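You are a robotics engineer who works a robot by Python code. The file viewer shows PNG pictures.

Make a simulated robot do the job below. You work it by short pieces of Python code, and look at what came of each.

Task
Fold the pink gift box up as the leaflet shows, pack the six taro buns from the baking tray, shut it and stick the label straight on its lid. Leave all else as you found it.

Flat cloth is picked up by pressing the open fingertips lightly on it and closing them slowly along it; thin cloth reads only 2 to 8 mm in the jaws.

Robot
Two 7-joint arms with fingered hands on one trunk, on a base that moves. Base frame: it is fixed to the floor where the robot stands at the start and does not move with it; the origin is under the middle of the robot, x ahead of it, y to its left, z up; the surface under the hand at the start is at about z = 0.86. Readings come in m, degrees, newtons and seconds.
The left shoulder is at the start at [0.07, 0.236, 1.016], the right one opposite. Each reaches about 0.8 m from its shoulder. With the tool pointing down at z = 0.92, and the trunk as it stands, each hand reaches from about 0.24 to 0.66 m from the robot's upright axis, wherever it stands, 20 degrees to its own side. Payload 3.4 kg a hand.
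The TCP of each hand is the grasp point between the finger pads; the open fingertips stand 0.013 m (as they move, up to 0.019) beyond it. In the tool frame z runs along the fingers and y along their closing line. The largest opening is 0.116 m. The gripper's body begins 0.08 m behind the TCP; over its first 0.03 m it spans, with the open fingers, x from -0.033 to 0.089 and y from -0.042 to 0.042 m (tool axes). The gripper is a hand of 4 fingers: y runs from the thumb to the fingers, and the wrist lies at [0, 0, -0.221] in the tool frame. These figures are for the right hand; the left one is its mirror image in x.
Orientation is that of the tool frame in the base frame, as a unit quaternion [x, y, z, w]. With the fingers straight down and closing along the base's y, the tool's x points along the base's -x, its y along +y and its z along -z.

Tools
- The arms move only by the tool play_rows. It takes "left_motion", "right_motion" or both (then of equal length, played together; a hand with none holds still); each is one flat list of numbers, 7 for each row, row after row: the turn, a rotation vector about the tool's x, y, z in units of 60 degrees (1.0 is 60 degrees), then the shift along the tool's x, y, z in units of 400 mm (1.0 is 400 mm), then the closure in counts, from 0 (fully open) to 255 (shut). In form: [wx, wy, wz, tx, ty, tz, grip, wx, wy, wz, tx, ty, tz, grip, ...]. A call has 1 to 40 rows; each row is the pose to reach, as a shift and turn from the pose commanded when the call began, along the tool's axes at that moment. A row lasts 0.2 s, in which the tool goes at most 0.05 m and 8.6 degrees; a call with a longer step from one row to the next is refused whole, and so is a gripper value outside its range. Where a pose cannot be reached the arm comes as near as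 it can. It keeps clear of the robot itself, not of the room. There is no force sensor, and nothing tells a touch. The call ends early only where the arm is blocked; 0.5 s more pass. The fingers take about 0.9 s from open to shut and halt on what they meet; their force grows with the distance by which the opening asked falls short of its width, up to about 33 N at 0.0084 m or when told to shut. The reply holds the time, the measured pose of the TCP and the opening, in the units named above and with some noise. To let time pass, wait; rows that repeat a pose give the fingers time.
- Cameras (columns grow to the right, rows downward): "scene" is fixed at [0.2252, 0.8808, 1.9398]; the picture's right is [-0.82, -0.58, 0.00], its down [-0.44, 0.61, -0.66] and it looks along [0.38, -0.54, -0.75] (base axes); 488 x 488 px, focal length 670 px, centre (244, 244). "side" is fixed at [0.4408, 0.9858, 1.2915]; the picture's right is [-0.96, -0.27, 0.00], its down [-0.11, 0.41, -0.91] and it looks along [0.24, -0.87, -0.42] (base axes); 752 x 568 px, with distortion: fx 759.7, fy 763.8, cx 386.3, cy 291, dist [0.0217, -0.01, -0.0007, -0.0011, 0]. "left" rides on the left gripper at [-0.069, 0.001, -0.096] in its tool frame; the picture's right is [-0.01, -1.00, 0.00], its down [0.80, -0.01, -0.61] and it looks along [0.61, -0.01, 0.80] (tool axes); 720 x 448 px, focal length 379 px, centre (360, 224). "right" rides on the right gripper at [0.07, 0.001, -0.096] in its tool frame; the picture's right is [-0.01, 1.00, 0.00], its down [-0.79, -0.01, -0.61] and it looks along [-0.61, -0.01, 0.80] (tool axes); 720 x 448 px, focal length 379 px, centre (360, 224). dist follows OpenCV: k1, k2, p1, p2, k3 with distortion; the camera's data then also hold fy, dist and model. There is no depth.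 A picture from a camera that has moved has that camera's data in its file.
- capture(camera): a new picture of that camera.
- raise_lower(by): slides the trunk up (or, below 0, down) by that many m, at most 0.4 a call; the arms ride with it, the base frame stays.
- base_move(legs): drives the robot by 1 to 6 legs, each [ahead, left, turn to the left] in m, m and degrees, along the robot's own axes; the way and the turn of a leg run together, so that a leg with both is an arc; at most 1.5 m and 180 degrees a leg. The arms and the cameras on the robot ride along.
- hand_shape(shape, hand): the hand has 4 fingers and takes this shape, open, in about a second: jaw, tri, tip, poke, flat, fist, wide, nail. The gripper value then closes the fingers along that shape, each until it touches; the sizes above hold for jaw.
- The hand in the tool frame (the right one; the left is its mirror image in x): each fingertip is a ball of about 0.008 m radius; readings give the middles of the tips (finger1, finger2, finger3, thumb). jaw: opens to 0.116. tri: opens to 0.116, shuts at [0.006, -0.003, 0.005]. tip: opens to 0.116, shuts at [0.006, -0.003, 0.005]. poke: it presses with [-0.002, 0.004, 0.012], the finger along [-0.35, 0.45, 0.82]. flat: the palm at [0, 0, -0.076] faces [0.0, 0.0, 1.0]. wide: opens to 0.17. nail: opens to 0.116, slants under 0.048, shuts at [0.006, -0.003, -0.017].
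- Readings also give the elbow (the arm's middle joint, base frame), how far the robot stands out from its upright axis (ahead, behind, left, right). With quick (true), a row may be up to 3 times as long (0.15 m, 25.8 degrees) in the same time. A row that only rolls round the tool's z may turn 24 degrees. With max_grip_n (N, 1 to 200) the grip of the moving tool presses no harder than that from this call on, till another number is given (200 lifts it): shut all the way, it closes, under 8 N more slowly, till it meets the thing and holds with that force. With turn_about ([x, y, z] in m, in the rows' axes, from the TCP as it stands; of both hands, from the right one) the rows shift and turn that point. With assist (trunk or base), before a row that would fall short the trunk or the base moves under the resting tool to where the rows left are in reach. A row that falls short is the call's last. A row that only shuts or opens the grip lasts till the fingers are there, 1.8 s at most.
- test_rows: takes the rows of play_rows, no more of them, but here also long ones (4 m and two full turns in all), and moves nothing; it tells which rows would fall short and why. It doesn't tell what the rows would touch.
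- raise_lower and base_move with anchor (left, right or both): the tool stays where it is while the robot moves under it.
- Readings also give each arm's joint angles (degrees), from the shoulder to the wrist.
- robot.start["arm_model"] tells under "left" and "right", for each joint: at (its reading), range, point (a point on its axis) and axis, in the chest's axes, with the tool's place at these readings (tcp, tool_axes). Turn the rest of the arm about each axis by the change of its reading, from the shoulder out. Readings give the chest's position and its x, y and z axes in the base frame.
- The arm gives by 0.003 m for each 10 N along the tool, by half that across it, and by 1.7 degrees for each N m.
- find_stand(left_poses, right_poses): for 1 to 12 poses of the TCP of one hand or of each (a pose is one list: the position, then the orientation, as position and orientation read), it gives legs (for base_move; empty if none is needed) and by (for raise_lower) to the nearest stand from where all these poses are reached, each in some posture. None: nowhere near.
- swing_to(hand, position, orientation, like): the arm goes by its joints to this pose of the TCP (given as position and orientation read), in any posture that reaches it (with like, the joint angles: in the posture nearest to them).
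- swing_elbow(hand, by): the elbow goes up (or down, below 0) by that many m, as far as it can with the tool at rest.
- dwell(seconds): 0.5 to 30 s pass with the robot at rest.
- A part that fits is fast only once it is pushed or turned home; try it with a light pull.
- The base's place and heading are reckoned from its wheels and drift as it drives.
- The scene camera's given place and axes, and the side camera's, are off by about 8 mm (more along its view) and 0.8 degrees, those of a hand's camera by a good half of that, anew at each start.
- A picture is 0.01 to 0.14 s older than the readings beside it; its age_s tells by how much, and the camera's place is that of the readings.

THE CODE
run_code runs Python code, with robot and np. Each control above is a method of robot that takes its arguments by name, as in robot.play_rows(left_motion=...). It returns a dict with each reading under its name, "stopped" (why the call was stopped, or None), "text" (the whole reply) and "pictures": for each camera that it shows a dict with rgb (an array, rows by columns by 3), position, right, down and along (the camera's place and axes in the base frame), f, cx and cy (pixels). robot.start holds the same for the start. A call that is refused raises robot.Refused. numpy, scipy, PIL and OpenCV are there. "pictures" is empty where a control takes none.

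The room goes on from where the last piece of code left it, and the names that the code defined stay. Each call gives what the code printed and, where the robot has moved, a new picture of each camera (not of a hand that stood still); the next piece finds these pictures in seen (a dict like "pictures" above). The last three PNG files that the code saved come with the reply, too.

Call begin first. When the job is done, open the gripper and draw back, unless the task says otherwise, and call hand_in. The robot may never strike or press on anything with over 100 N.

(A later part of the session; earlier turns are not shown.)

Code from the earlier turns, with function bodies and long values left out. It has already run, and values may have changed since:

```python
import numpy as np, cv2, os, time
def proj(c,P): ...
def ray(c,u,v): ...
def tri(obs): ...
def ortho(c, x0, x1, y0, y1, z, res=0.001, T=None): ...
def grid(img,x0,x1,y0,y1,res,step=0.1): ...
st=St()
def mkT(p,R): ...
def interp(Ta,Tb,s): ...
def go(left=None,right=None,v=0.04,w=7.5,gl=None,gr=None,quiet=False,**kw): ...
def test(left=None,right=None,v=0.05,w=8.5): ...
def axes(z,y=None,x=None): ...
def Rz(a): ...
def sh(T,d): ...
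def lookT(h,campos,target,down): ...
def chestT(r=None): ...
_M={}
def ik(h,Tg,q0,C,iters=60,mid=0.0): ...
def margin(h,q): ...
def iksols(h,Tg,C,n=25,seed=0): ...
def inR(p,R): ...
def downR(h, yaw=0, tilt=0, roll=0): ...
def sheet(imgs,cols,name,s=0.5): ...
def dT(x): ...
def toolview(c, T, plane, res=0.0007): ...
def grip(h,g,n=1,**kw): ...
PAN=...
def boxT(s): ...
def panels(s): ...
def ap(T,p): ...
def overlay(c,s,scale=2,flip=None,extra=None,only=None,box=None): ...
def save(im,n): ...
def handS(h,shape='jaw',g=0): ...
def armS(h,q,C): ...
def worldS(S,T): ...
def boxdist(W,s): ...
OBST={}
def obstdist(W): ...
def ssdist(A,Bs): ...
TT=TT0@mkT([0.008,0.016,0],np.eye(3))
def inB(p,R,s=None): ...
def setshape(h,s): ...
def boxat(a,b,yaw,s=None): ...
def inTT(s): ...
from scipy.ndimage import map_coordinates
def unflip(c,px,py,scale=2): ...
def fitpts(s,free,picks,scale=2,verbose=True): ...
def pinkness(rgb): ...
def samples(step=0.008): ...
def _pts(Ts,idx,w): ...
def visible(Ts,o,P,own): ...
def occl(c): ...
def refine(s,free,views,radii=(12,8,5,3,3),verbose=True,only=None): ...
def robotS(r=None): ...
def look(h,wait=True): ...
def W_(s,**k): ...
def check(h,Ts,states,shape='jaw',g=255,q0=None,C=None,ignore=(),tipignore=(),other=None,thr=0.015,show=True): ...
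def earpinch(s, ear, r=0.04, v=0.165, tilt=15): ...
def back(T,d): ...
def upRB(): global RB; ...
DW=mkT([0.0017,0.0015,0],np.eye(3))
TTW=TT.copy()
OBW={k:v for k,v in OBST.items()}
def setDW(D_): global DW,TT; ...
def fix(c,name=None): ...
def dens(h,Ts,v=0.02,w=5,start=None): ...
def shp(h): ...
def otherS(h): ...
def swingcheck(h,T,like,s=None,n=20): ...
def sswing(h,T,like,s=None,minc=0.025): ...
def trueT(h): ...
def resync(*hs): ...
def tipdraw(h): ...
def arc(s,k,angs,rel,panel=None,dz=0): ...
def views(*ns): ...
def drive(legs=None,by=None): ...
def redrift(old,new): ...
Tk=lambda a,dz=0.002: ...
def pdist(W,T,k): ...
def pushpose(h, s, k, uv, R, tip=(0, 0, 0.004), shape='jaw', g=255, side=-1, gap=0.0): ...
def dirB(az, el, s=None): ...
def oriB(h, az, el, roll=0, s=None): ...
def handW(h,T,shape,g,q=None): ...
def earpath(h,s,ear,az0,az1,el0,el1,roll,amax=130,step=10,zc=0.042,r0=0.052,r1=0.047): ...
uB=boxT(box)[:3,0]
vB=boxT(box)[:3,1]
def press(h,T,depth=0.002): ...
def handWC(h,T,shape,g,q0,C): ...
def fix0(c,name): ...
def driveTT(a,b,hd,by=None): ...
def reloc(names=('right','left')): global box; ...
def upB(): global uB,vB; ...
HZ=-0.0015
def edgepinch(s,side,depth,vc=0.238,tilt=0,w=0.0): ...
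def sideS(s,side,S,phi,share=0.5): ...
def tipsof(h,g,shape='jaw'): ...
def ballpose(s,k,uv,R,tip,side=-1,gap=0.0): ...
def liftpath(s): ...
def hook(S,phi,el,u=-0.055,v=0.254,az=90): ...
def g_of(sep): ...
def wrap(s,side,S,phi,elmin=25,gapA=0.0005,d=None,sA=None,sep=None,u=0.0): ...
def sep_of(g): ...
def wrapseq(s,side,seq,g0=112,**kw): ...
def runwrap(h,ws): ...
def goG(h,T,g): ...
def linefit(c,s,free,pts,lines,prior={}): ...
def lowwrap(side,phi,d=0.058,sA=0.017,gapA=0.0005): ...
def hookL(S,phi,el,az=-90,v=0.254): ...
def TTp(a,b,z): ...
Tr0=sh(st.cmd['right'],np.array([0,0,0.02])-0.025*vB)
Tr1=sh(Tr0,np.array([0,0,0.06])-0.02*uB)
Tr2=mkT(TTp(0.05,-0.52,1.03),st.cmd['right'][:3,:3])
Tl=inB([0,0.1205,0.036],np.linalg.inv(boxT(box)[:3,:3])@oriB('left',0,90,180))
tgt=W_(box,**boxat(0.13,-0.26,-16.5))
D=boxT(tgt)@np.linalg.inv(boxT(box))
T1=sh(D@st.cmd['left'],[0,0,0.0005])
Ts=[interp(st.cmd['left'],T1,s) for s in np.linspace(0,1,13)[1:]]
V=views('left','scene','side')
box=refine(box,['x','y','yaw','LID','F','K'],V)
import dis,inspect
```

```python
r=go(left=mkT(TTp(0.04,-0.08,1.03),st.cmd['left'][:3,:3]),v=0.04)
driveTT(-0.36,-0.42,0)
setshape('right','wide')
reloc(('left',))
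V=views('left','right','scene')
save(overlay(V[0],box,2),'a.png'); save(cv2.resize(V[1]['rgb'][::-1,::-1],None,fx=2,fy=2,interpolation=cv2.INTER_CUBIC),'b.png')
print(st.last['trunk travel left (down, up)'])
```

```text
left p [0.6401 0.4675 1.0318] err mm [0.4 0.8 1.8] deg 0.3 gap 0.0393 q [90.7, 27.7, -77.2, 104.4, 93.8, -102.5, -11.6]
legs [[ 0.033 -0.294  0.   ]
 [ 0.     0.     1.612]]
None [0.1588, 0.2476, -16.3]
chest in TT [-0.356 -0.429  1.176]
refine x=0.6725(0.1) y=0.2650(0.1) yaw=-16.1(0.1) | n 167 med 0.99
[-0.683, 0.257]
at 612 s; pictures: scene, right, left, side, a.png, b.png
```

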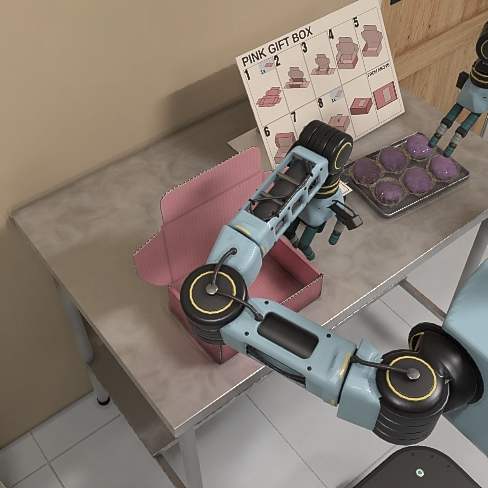

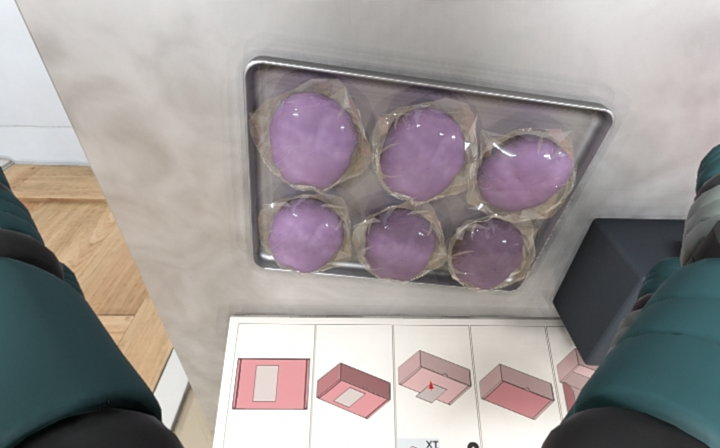

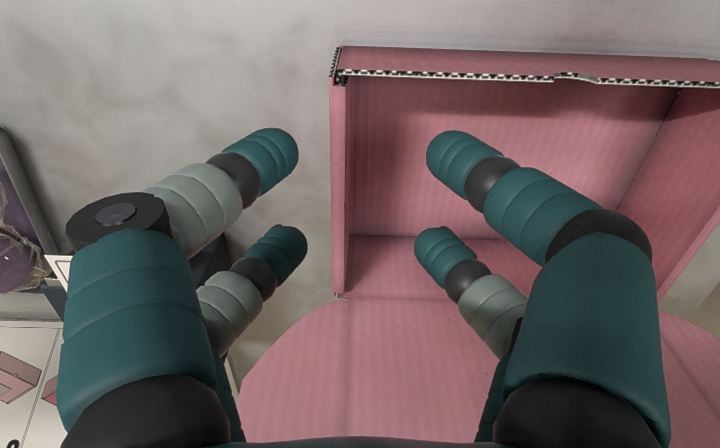

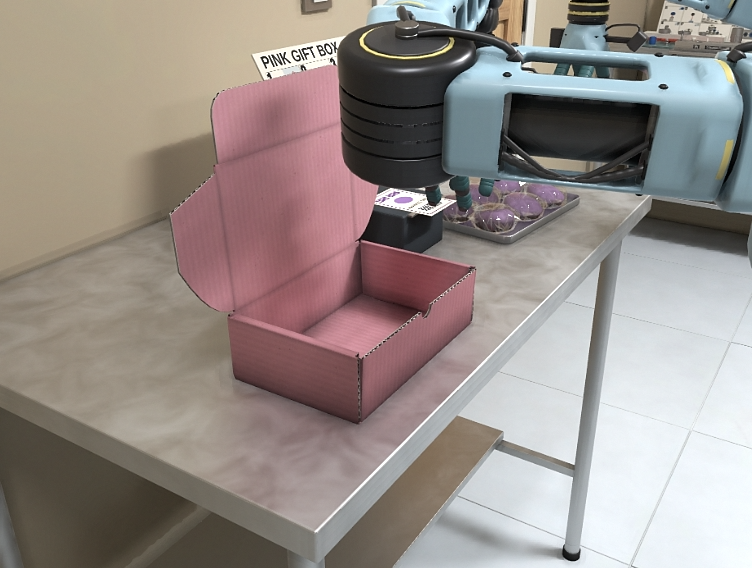

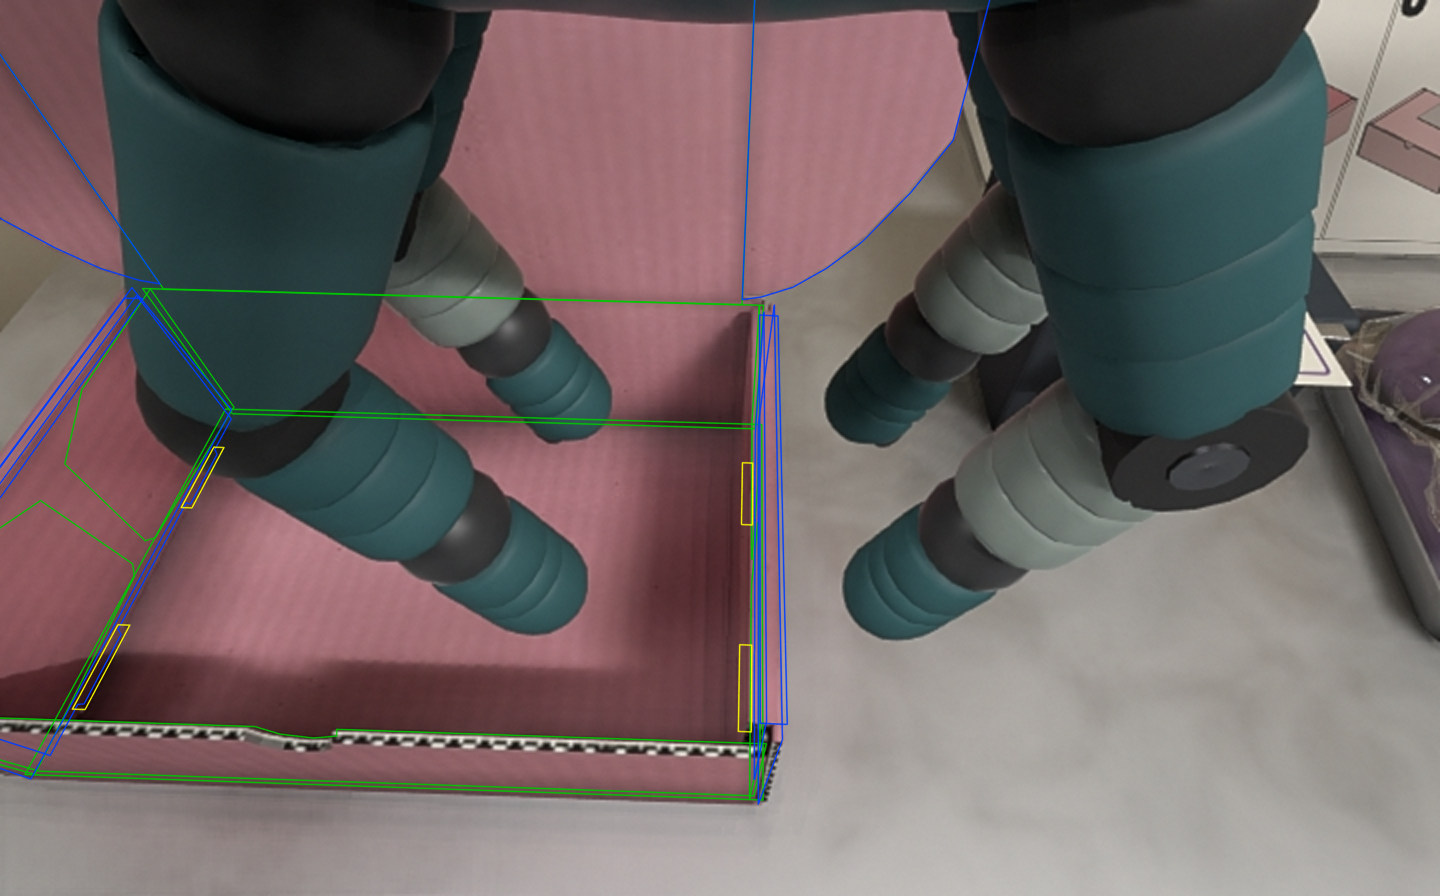

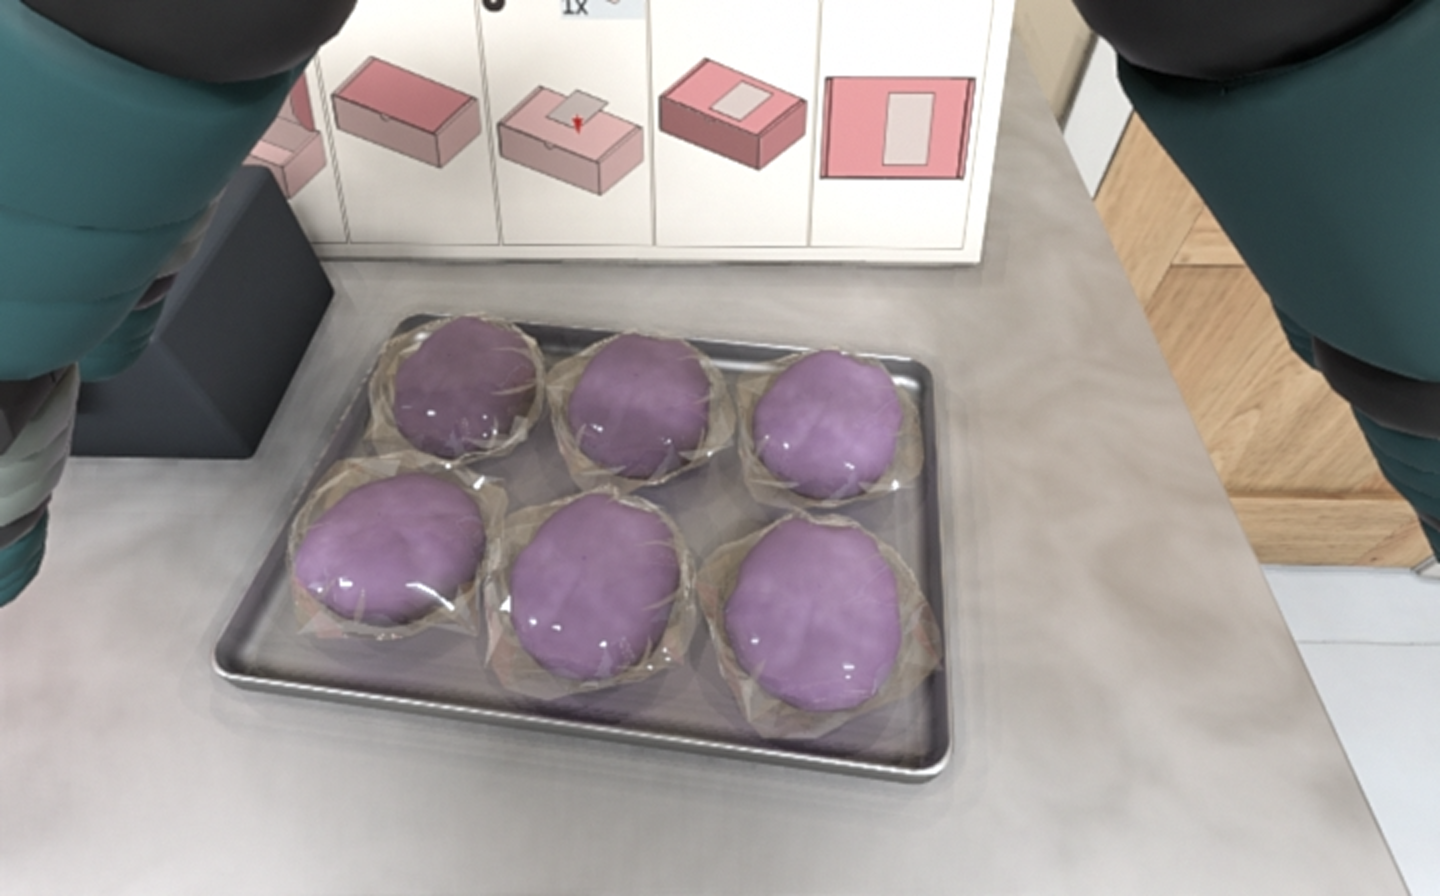

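```python
BV=[V[1]]
r=go(left=mkT(TTp(0.02,-0.15,1.04),st.cmd['left'][:3,:3]),v=0.04)
R0=st.cmd['right'][:3,:3]
aT,bT=TT[:3,0],TT[:3,1]
Ts=[mkT(TTp(0.17,-0.775,1.04),R0), mkT(TTp(0.09,-0.70,1.03),R0), lookT('right',TTp(-0.03,-0.79,0.975),TTp(0.2,-0.78,0.875),[0,0,1])]
for T in Ts: print(np.round(inTT({'x':T[0,3],'y':T[1,3]}),3),round(T[2,3],3),np.round(T[:3,2],2))
check('right',dens('right',Ts),box,'wide',0,other=otherS('right'),thr=0.05)
```

```text
left p [0.5977 0.3985 1.0391] err mm [ 3.  -1.4 -0.9] deg 0.2 gap 0.0393 q [86.6, 72.3, -69.6, 124.8, 99.1, -104.5, -35.3]
[ 0.17  -0.775] 1.04 [ 0.01  0.   -1.  ]
[ 0.09 -0.7 ] 1.03 [ 0.01  0.   -1.  ]
[ 0.068 -0.786] 0.928 [ 0.48 -0.12 -0.87]
 IKerr 0.0000 margin 11 q0 [  88.   72.  -74.   99.   91. -104.  -64.] q1 [ 71.  99. -84. 132.  65. -54. -51.] elbowmin 80
  near:
at 614 s; pictures: scene, left, side
```

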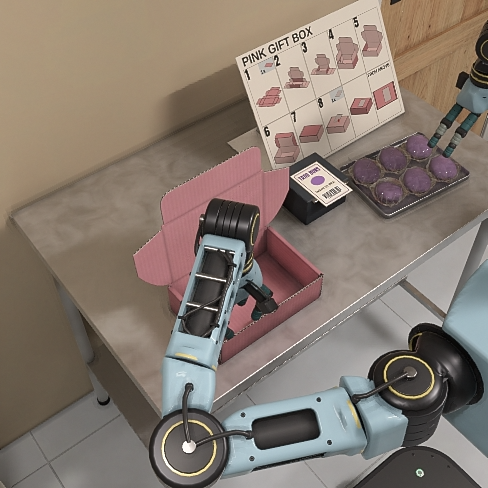

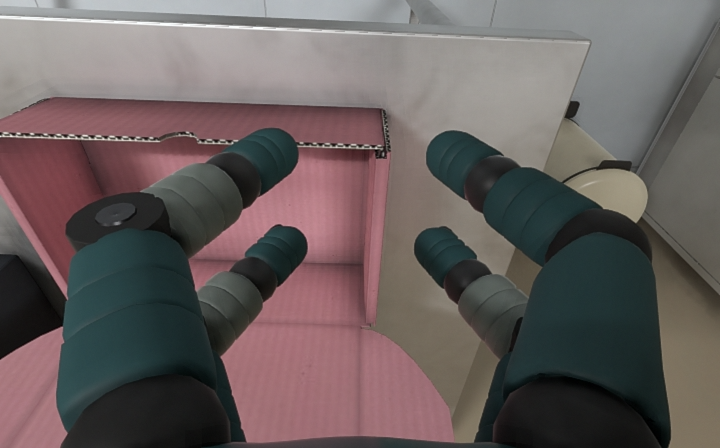

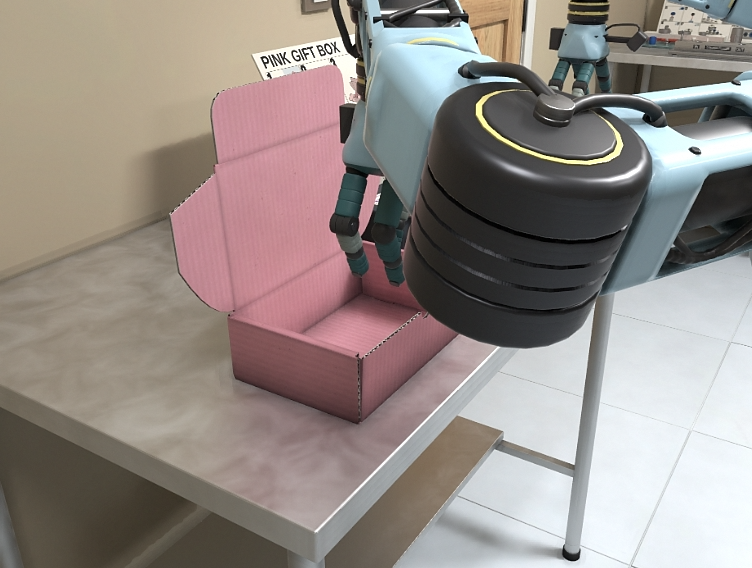

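```python
Ts[2]=sh(Ts[2],-0.015*aT)
for i,T in enumerate(Ts):
    r=go(right=T,v=0.04)
    c=views('right')[0]; BV.append(c)
    save(cv2.resize(c['rgb'][::-1,::-1],None,fx=2,fy=2,interpolation=cv2.INTER_CUBIC),'v%d.png'%i)
```

```text
right p [ 0.5689 -0.2431  1.0397] err mm [ 1.5 -0.9 -0.3] deg 0.1 gap 0.1691 q [85.7, 55.3, -68.1, 80.4, 84.2, -107.2, -67.6]
right p [ 0.5099 -0.1508  1.0305] err mm [-1.1 -2.7  0.5] deg 0.1 gap 0.1691 q [80.7, 63.0, -66.3, 108.8, 90.5, -105.6, -46.3]
right p [ 0.4532 -0.2234  0.9255] err mm [ 0.8 -2.7 -2. ] deg 0.3 gap 0.1691 q [60.4, 102.9, -76.5, 134.5, 64.6, -50.3, -50.6]
at 620 s; pictures: scene, right, side, v0.png, v1.png, v2.png
```

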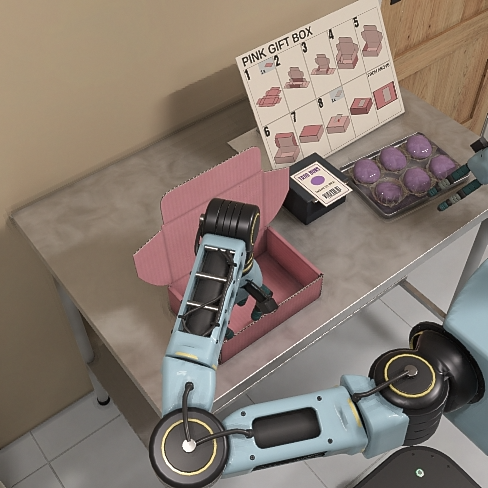

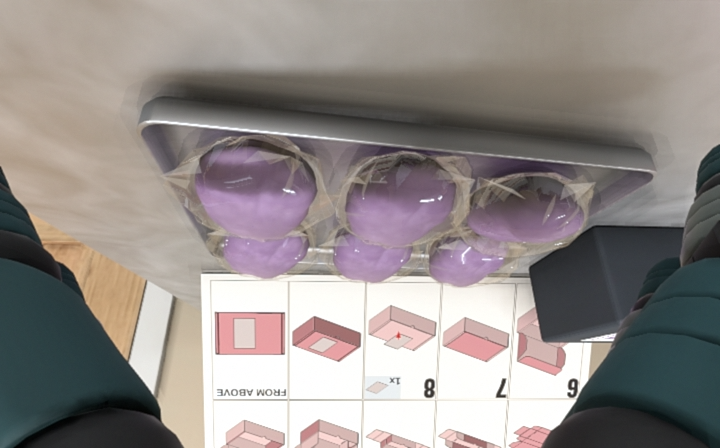

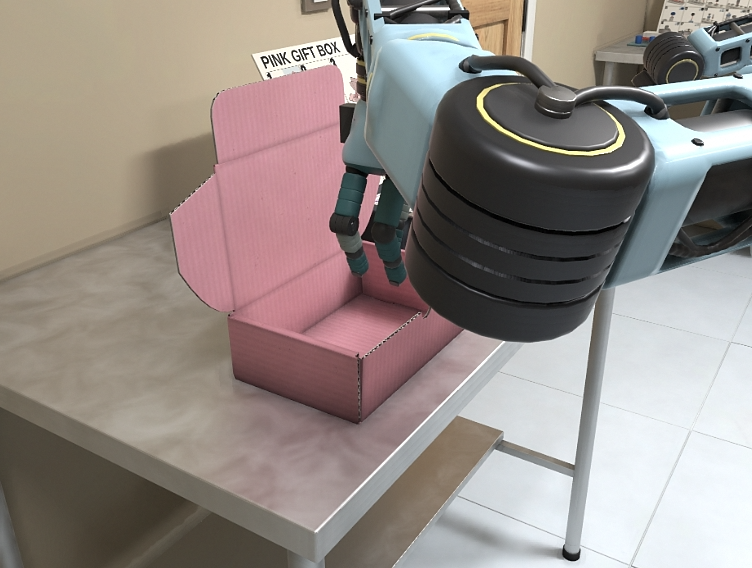

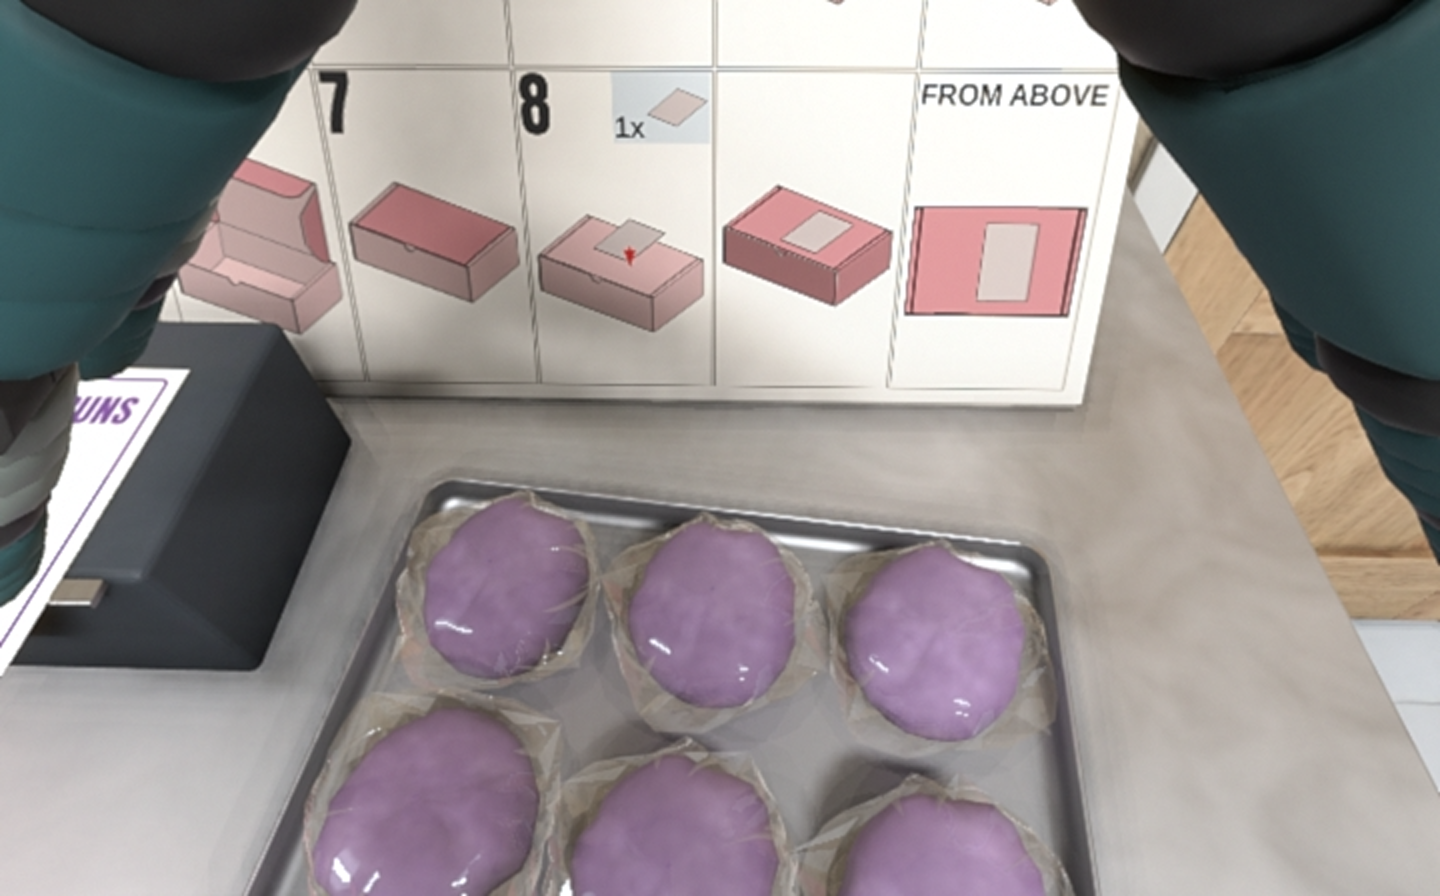

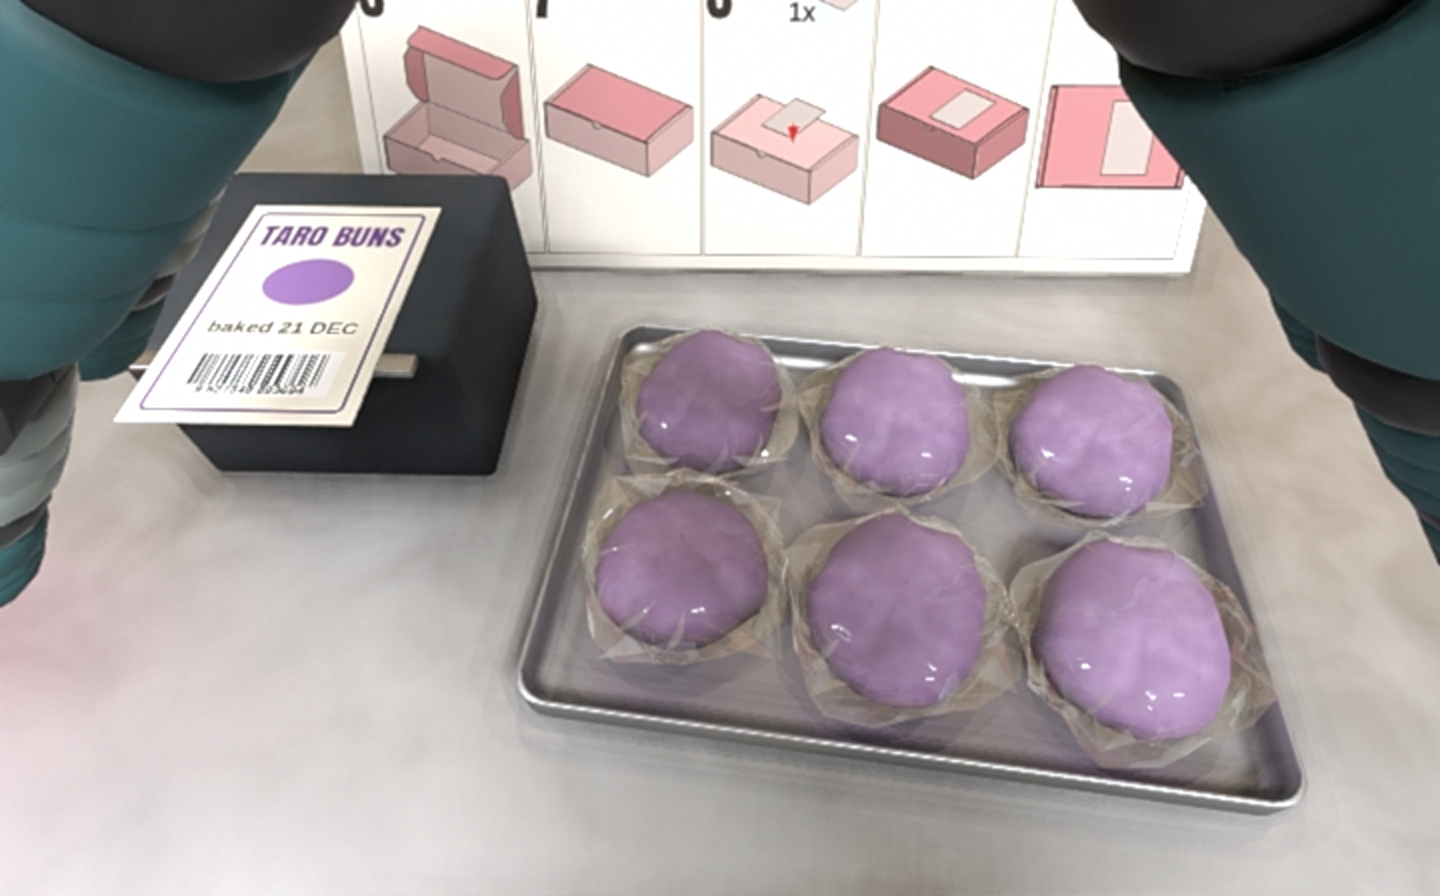

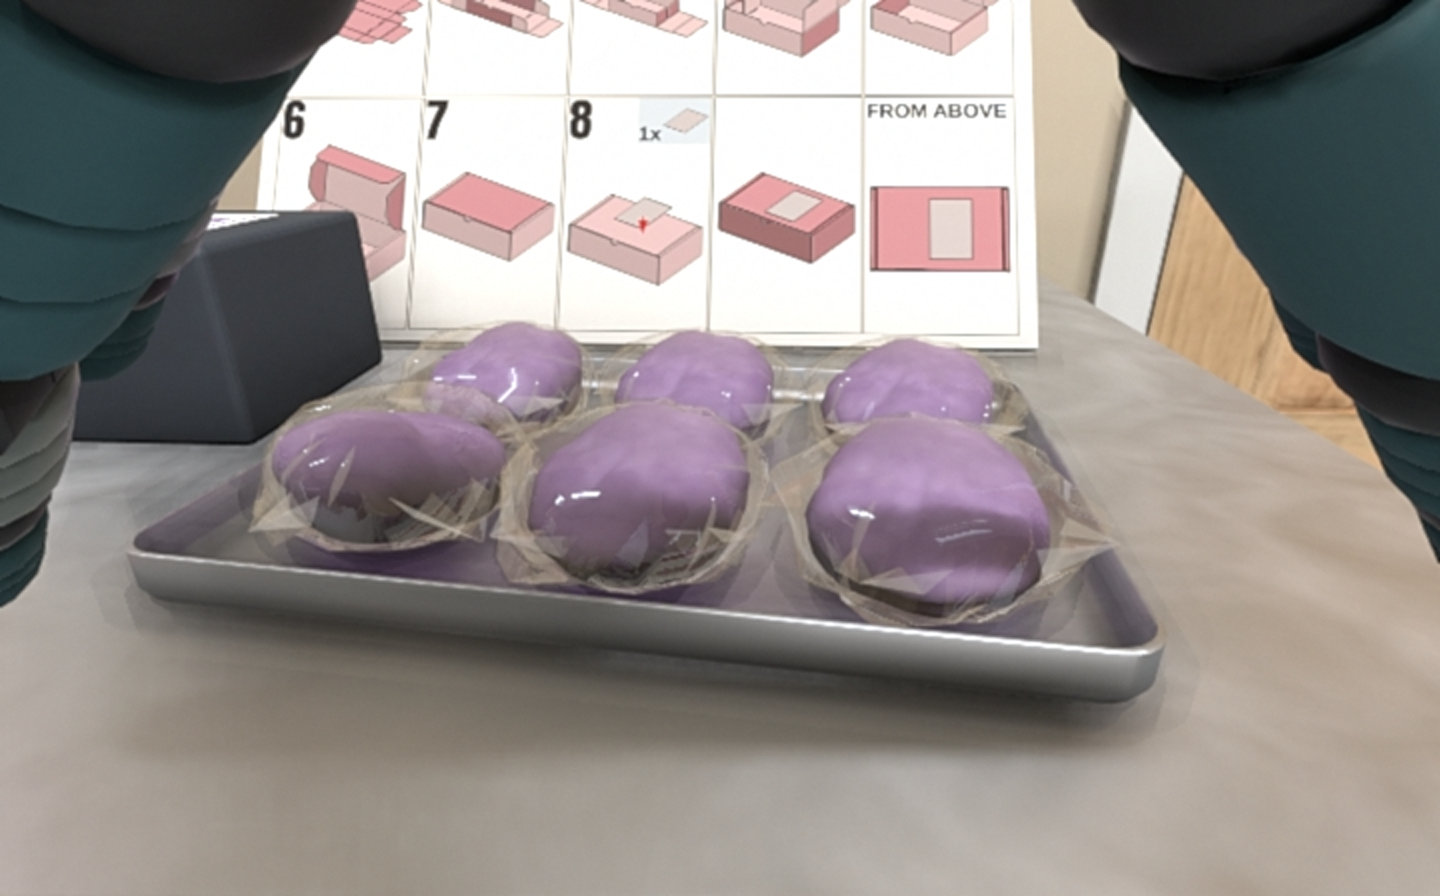

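```python
pk={'BL':[(0,466,388),(1,506,588),(2,710,402)],'BM':[(0,640,407),(1,712,613),(2,895,422)],'BR':[(0,828,425),(1,935,643),(2,1090,440)],
    'FL':[(0,390,550),(2,682,567),(3,390,475)],'FM':[(0,595,586),(2,897,608),(3,640,495)],'FR':[(0,813,613),(2,1130,640),(3,928,515)]}
iTT=np.linalg.inv(TT)
def purple(rgb):
    f=cv2.GaussianBlur(rgb,(0,0),0.8).astype(np.float32); return ((f[...,2]-f[...,1])/(f[...,2]+20)>0.13)&((f[...,0]-f[...,1])/(f[...,0]+20)>0.08)&(f[...,2]>f[...,0]*0.93)
buns={}
from scipy.optimize import least_squares
def outline(c,p,n=48):
    # outline points of the purple blob round the projection of p
    m=purple(c['rgb']).astype(np.float32); uv=proj(c,p); d=np.linalg.norm(p-c['position']); R=c['f']*0.048/d*1.25; out=[]
    for t in np.linspace(0,2*np.pi,n,endpoint=False):
        rr=np.arange(0.3*R,R,0.5); X=uv+np.outer(rr,[np.cos(t),np.sin(t)])
        if X.min()<1 or X[:,0].max()>718 or X[:,1].max()>446: continue
        v=map_coordinates(m,[X[:,1]-.5,X[:,0]-.5],order=1); z=np.where(np.convolve(v<0.5,np.ones(8),'valid')==8)[0]
        if len(z) and z[0]>2: out.append(X[z[0]])
    return np.array(out)
def ellres(x,data):
    p=x[:3]; Rm=Rz(x[6]); A=(Rm/np.array(x[3:6])).T; out=[]
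    for c,U in data:
        o=A@(np.array(c['position'])-p); D=np.array([ray(c,*u)[1] for u in U])@A.T; D/=np.linalg.norm(D,axis=1)[:,None]
        out.append((np.linalg.norm(np.cross(D,o),axis=1)-1)*30)
    return np.concatenate(out+[[(x[3]-x[4])*50]])
for k,l in pk.items():
    p,e=tri([(BV[i],*unflip(BV[i],u,v)) for i,u,v in l])
    data=[(c,outline(c,p)) for c in BV]; data=[d for d in data if len(d[1])>5]
    so=least_squares(ellres,np.r_[p,0.031,0.029,0.022,10],args=(data,),loss='cauchy',f_scale=1.0,x_scale=[.001]*6+[10])
    buns[k]=so.x; print(k,np.round(ap(iTT,p),4),np.round(np.array(e)*1000,1),'| fit',np.round(ap(iTT,so.x[:3]),4),'semi',np.round(so.x[3:6]*1000,1),'yaw %.0f'%(so.x[6]%180),'med %.2f'%np.median(np.abs(so.fun)))
for nm,l in {'fl':[(0,222,672),(2,527,700),(3,135,552)],'fr':[(0,942,768),(2,1295,800),(3,1152,650)],'bl':[(0,408,320),(1,440,484),(2,632,330)],'br':[(0,927,362),(1,1038,548),(2,1172,376)]}.items():
    p,e=tri([(BV[i],*unflip(BV[i],u,v)) for i,u,v in l]); print(nm,np.round(ap(iTT,p),4),np.round(np.array(e)*1000,1))
im=ortho(BV[2],0.05,0.36,-0.97,-0.58,0.885,0.0004,TT); grid(im,0.05,0.36,-0.97,-0.58,0.0004,0.05).save('a.png')
```

```text
BL [ 0.2364 -0.6936  0.8779] [1.  0.5 1.5] | fit [ 0.236  -0.6941  0.8826] semi [33.8 26.2 12.2] yaw 156 med 1.12
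BM [ 0.2272 -0.7698  0.8775] [1.3 0.2 1.1] | fit [ 0.2274 -0.7712  0.8808] semi [34.3 27.9 14.9] yaw 161 med 0.98
BR [ 0.2178 -0.8479  0.878 ] [1.1 0.9 1.9] | fit [ 0.2185 -0.849   0.8784] semi [34.4 28.7 18. ] yaw 143 med 0.88
FL [ 0.1583 -0.6837  0.8757] [1.9 2.6 0.9] | fit [ 0.1606 -0.6839  0.8748] semi [26.4 29.6 16.6] yaw 176 med 1.34
FM [ 0.1439 -0.7606  0.8771] [1.4 1.2 0.5] | fit [ 0.1426 -0.761   0.8806] semi [32.2 27.6 18.6] yaw 149 med 0.98
FR [ 0.1334 -0.8374  0.8782] [0.9 0.8 0.9] | fit [ 0.1333 -0.8374  0.8811] semi [33.  28.2 18.7] yaw 149 med 0.72
fl [ 0.1118 -0.6379  0.874 ] [1.4 1.2 1.3]
fr [ 0.0847 -0.8737  0.8743] [1.4 1.2 0.4]
bl [ 0.2843 -0.6554  0.8733] [2.1 1.  1.3]
br [ 0.2582 -0.8955  0.8739] [1.  0.2 1.1]
at 620 s; pictures: a.png
```

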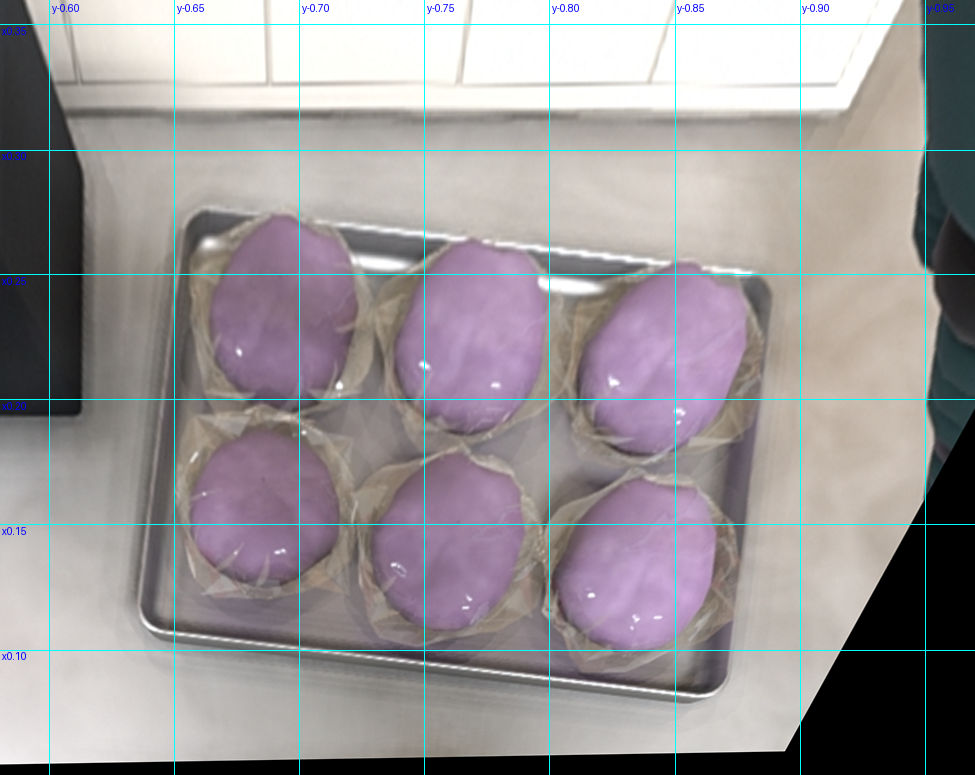

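```python
bunTT={k:ap(iTT,v[:3]) for k,v in buns.items()}
OBW['tray']=(TTW@mkT([0.1848,-0.7656,0],Rz(-6.4)),np.array([-0.09,-0.122,0.859]),np.array([0.09,0.122,0.90])); setDW(DW)
def chestAt(a,b,z):
    C=chestT().copy(); C[:3,3]=TTp(a,b,z); return C
def toppinch(h,s,vc,uflat=0.2955,k='LID',lean=0):
    # pinch from above across the tuck; camera toward the hand's own side
    sv=1 if h=='left' else -1; a=np.radians(lean)
    z=np.array([-np.cos(a),-sv*np.sin(a),0]); cs=np.array([-np.sin(a),sv*np.cos(a),0])
    R=axes(z,x=cs if h=='right' else -cs)
    return panels(s)[k]@mkT(np.array([uflat,vc,HZ])-z*0.004,R)
def dustpath(h,s,az0,az1,el,roll,amax=128,uf=0.255,d=0.048,step=8,tipx=0.019):
    k='DL' if h=='left' else 'DR'; sv=1 if h=='left' else -1; Ts=[];Ss=[]
    for a in list(np.arange(0,amax,step))+[amax]:
        t=a/128; R=oriB(h,-sv*(az0+(az1-az0)*t),el,-sv*roll,s); S=W_(s,**{k:a})
        Ts.append(pushpose(h,S,k,(uf,sv*(0.1118+d)),R,tip=(tipx*(1 if h=='right' else -1),0,0.004))); Ss.append(S)
    return Ts,Ss
box=W_(box,DL=0,DR=0,TUCK=0)
for (a,z) in ((-0.36,1.25),(-0.36,1.33)):
    C=chestAt(a,-0.26,z); print('=== chest',a,z)
    Th=toppinch('left',box,-0.04)
    for q in iksols('left',Th,C,n=12)[:3]: print('hold',np.round(q),'%.0f'%margin('left',q))
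    Hq,_=ik('left',Th,st.last['left_joint angles'],C,mid=0.2); print('from now',np.round(Hq),_)
    O=np.vstack([worldS(handS('left','jaw',255),Th),armS('left',Hq,C)])
    for az0,az1,el in ((105,75,45),(100,70,55),(110,80,35)):
        Ts,Ss=dustpath('right',box,az0,az1,el,90)
        q0,_=ik('right',Ts[0],[85,55,-68,80,84,-100,-60],C,mid=0.2)
        print(az0,az1,el); check('right',Ts,Ss,'jaw',255,q0=q0,C=C,tipignore=('DR',),other=O,thr=0.03)
```

```text
=== chest -0.36 1.25
from now [  93.  -14.  -80.   25.   85.  -98. -141.] 0.01672126563433249
105 75 45
 IKerr 0.0136 margin 16 q0 [ 76.  18. -51.  27.  97. -99. -96.] q1 [ 55.  46. -51.  93.  95. -67. -41.] elbowmin 18
  near: DR_tip 0.0@13 f2.13, DR 0.0@5 f1.10, LID 5.0@13 f2.13, TUCK 10.4@16 f2.6, leaflet 21.5@0 wrist
100 70 55
 IKerr 0.0000 margin 22 q0 [ 79.  20. -65.  34. 101. -93. -88.] q1 [ 66.  46. -64.  95.  90. -69. -28.] elbowmin 34
  near: DR 0.0@15 f2.8, DR_tip 0.0@15 f2.8, LID 4.4@13 f2.6, TUCK 6.9@13 f2.6
110 80 35
 IKerr 0.0350 margin 1 q0 [  75.   18.  -48.   23.  102. -105. -102.] q1 [ 45.  42. -39.  89. 100. -70. -55.] elbowmin 3
  near: leaflet -13.7@0 wrist, DR_tip 0.0@13 f2.13, DR 0.0@0 f1.11, LID 5.0@12 f2.13, TUCK 15.1@16 f2.7
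=== chest -0.36 1.33
from now [  84.  -12.  -82.   29.   81.  -91. -139.] 0.014017204984224626
105 75 45
 IKerr 0.0243 margin 2 q0 [  69.   17.  -52.   24.   97.  -94. -103.] q1 [ 44.  41. -48.  88.  89. -63. -49.] elbowmin 4
  near: DR_tip 0.0@13 f2.13, DR 0.0@5 f1.10, LID 5.0@13 f2.13, TUCK 10.4@16 f2.6, leaflet 21.5@0 wrist
100 70 55
 IKerr 0.0002 margin 17 q0 [ 73.  13. -56.  19.  91. -89. -99.] q1 [ 54.  43. -60.  92.  83. -64. -33.] elbowmin 19
  near: DR 0.0@15 f2.8, DR_tip 0.0@15 f2.8, LID 4.4@13 f2.6, TUCK 6.9@13 f2.6
110 80 35
 IKerr 0.0498 margin 2 q0 [  68.   18.  -51.   24.  104.  -99. -107.] q1 [ 36.  36. -36.  82.  96. -67. -65.] elbowmin 4
  near: leaflet -13.7@0 wrist, DR_tip 0.0@13 f2.13, DR 0.0@0 f1.11, LID 5.0@12 f2.13, TUCK 15.1@16 f2.7
at 620 s; pictures: none, as the robot has not moved
```

```python
print(_M['left'][4].T, st.last['stands out'])
for (a,z) in ((-0.29,1.22),(-0.29,1.29)):
    C=chestAt(a,-0.26,z); print('=== chest',a,z)
    for lean in (0,15):
        Th=toppinch('left',box,-0.03,lean=lean)
        Hq,e=ik('left',Th,st.last['left_joint angles'],C,mid=0.2); print('lean',lean,np.round(Hq),'%.4f'%e,'margin %.0f'%margin('left',Hq))
    Th=toppinch('left',box,-0.03); Hq,e=ik('left',Th,st.last['left_joint angles'],C,mid=0.2)
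    check('left',[Th],box,'jaw',240,q0=Hq,C=C,tipignore=('LID',),thr=0.02)
    O=np.vstack([worldS(handS('left','jaw',255),Th),armS('left',Hq,C)])
    for az0,az1,el in ((105,65,45),(108,60,40),(100,60,48)):
        Ts,Ss=dustpath('right',box,az0,az1,el,90,d=0.052,uf=0.25)
        q0,_=ik('right',Ts[0],[85,55,-68,80,84,-100,-60],C,mid=0.2)
        print(az0,az1,el); check('right',Ts,Ss,'jaw',255,q0=q0,C=C,tipignore=('DR',),other=O,thr=0.03)
```

```text
[[ -66.  -23. -147.    2. -164. -115. -172.]
 [ 170.  147.  147.  144.  164.  115.  172.]] [0.44, 0.263, 0.557, 0.575]
=== chest -0.29 1.22
lean 0 [  99.    2.  -87.   59.   98.  -98. -121.] 0.0001 margin 17
lean 15 [  92.   13.  -79.   71.   98.  -90. -120.] 0.0000 margin 25
 IKerr 0.0000 margin 18 q0 [ 100.    2.  -89.   59.  100.  -97. -122.] q1 [ 100.    2.  -89.   59.  100.  -97. -122.] elbowmin 59
  near: LID_tip 1.9@0 f1.13, TUCK 5.1@0 palm, LID 9.0@0 f2.11
105 65 45
 IKerr 0.0000 margin 23 q0 [ 71.  38. -61.  64. 114. -92. -81.] q1 [ 51.  60. -51. 120.  86. -59. -15.] elbowmin 64
  near: DR_tip 0.0@15 f2.13, DR 0.0@5 f1.9, LID 7.8@14 f2.13, TUCK 12.1@16 f2.6, leaflet 17.9@0 wrist
108 60 40
 IKerr 0.0000 margin 19 q0 [ 70.  36. -59.  58. 116. -96. -86.] q1 [ 41.  61. -44. 124.  80. -53. -10.] elbowmin 58
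  near: leaflet -0.1@0 wrist, DR_tip 0.0@16 f2.13, DR 0.0@1 f1.9, LID 7.8@15 f2.13, TUCK 14.9@16 f2.6
100 60 48
 IKerr 0.0000 margin 22 q0 [ 70.  42. -61.  70. 111. -88. -74.] q1 [ 56.  60. -56. 122.  81. -60.  -5.] elbowmin 70
  near: DR_tip 0.0@16 f2.13, DR 0.0@9 f1.9, LID 7.8@15 f2.13, TUCK 10.2@16 f2.6
=== chest -0.29 1.29
lean 0 [  90.    3.  -88.   62.   92.  -93. -121.] 0.0001 margin 22
lean 15 [  84.   14.  -81.   74.   92.  -84. -121.] 0.0000 margin 31
 IKerr 0.0000 margin 23 q0 [  91.    3.  -90.   62.   94.  -92. -121.] q1 [  91.    3.  -90.   62.   94.  -92. -121.] elbowmin 62
  near: LID_tip 1.9@0 f1.13, TUCK 5.1@0 palm, LID 9.0@0 f2.11
105 65 45
 IKerr 0.0000 margin 27 q0 [ 64.  36. -60.  60. 110. -88. -87.] q1 [ 39.  57. -49. 117.  79. -53. -20.] elbowmin 60
  near: DR_tip 0.0@15 f2.13, DR 0.0@5 f1.9, LID 7.8@14 f2.13, TUCK 12.1@16 f2.6, leaflet 17.9@0 wrist
108 60 40
 IKerr 0.0000 margin 22 q0 [ 64.  33. -59.  52. 113. -93. -94.] q1 [ 29.  57. -42. 120.  74. -48. -16.] elbowmin 52
  near: leaflet -0.1@0 wrist, DR_tip 0.0@16 f2.13, DR 0.0@1 f1.9, LID 7.8@15 f2.13, TUCK 14.9@16 f2.6
100 60 48
 IKerr 0.0000 margin 25 q0 [ 63.  40. -61.  67. 108. -84. -80.] q1 [ 43.  57. -54. 119.  73. -55.  -9.] elbowmin 67
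  near: DR_tip 0.0@16 f2.13, DR 0.0@9 f1.9, LID 7.8@15 f2.13, TUCK 10.2@16 f2.6
at 620 s; pictures: none, as the robot has not moved
```

```python
r=go(right=[sh(st.cmd['right'],[0,0,0.06]),mkT(TTp(0.0,-0.74,1.05),R0)],v=0.04)
setshape('left','wide')
driveTT(-0.29,-0.26,0,0.09)
V=views('left','right')
reloc()
save(overlay(look('right'),box,2),'a.png'); save(overlay(look('left'),box,2),'b.png')
print(st.last['left_joint angles'],st.last['right_joint angles'])
```

```text
right p [ 0.4137 -0.1647  1.0484] err mm [ 0.2 -2.8 -1.6] deg 0.2 gap 0.1691 q [71.8, 83.2, -52.9, 126.8, 99.6, -105.9, -47.3]
legs [[0.066 0.157 0.   ]]
None [0.2688, 0.3748, -15.7]
chest in TT [-0.286 -0.262  1.27 ]
refine x=0.6743(0.3) y=0.2674(0.2) yaw=-16.9(0.1) | n 142 med 0.96
[86.8, 72.4, -70.1, 124.9, 98.9, -104.2, -35.3] [72.9, 83.1, -53.8, 126.5, 99.8, -106.1, -47.2]
at 629 s; pictures: scene, right, left, side, a.png, b.png
```

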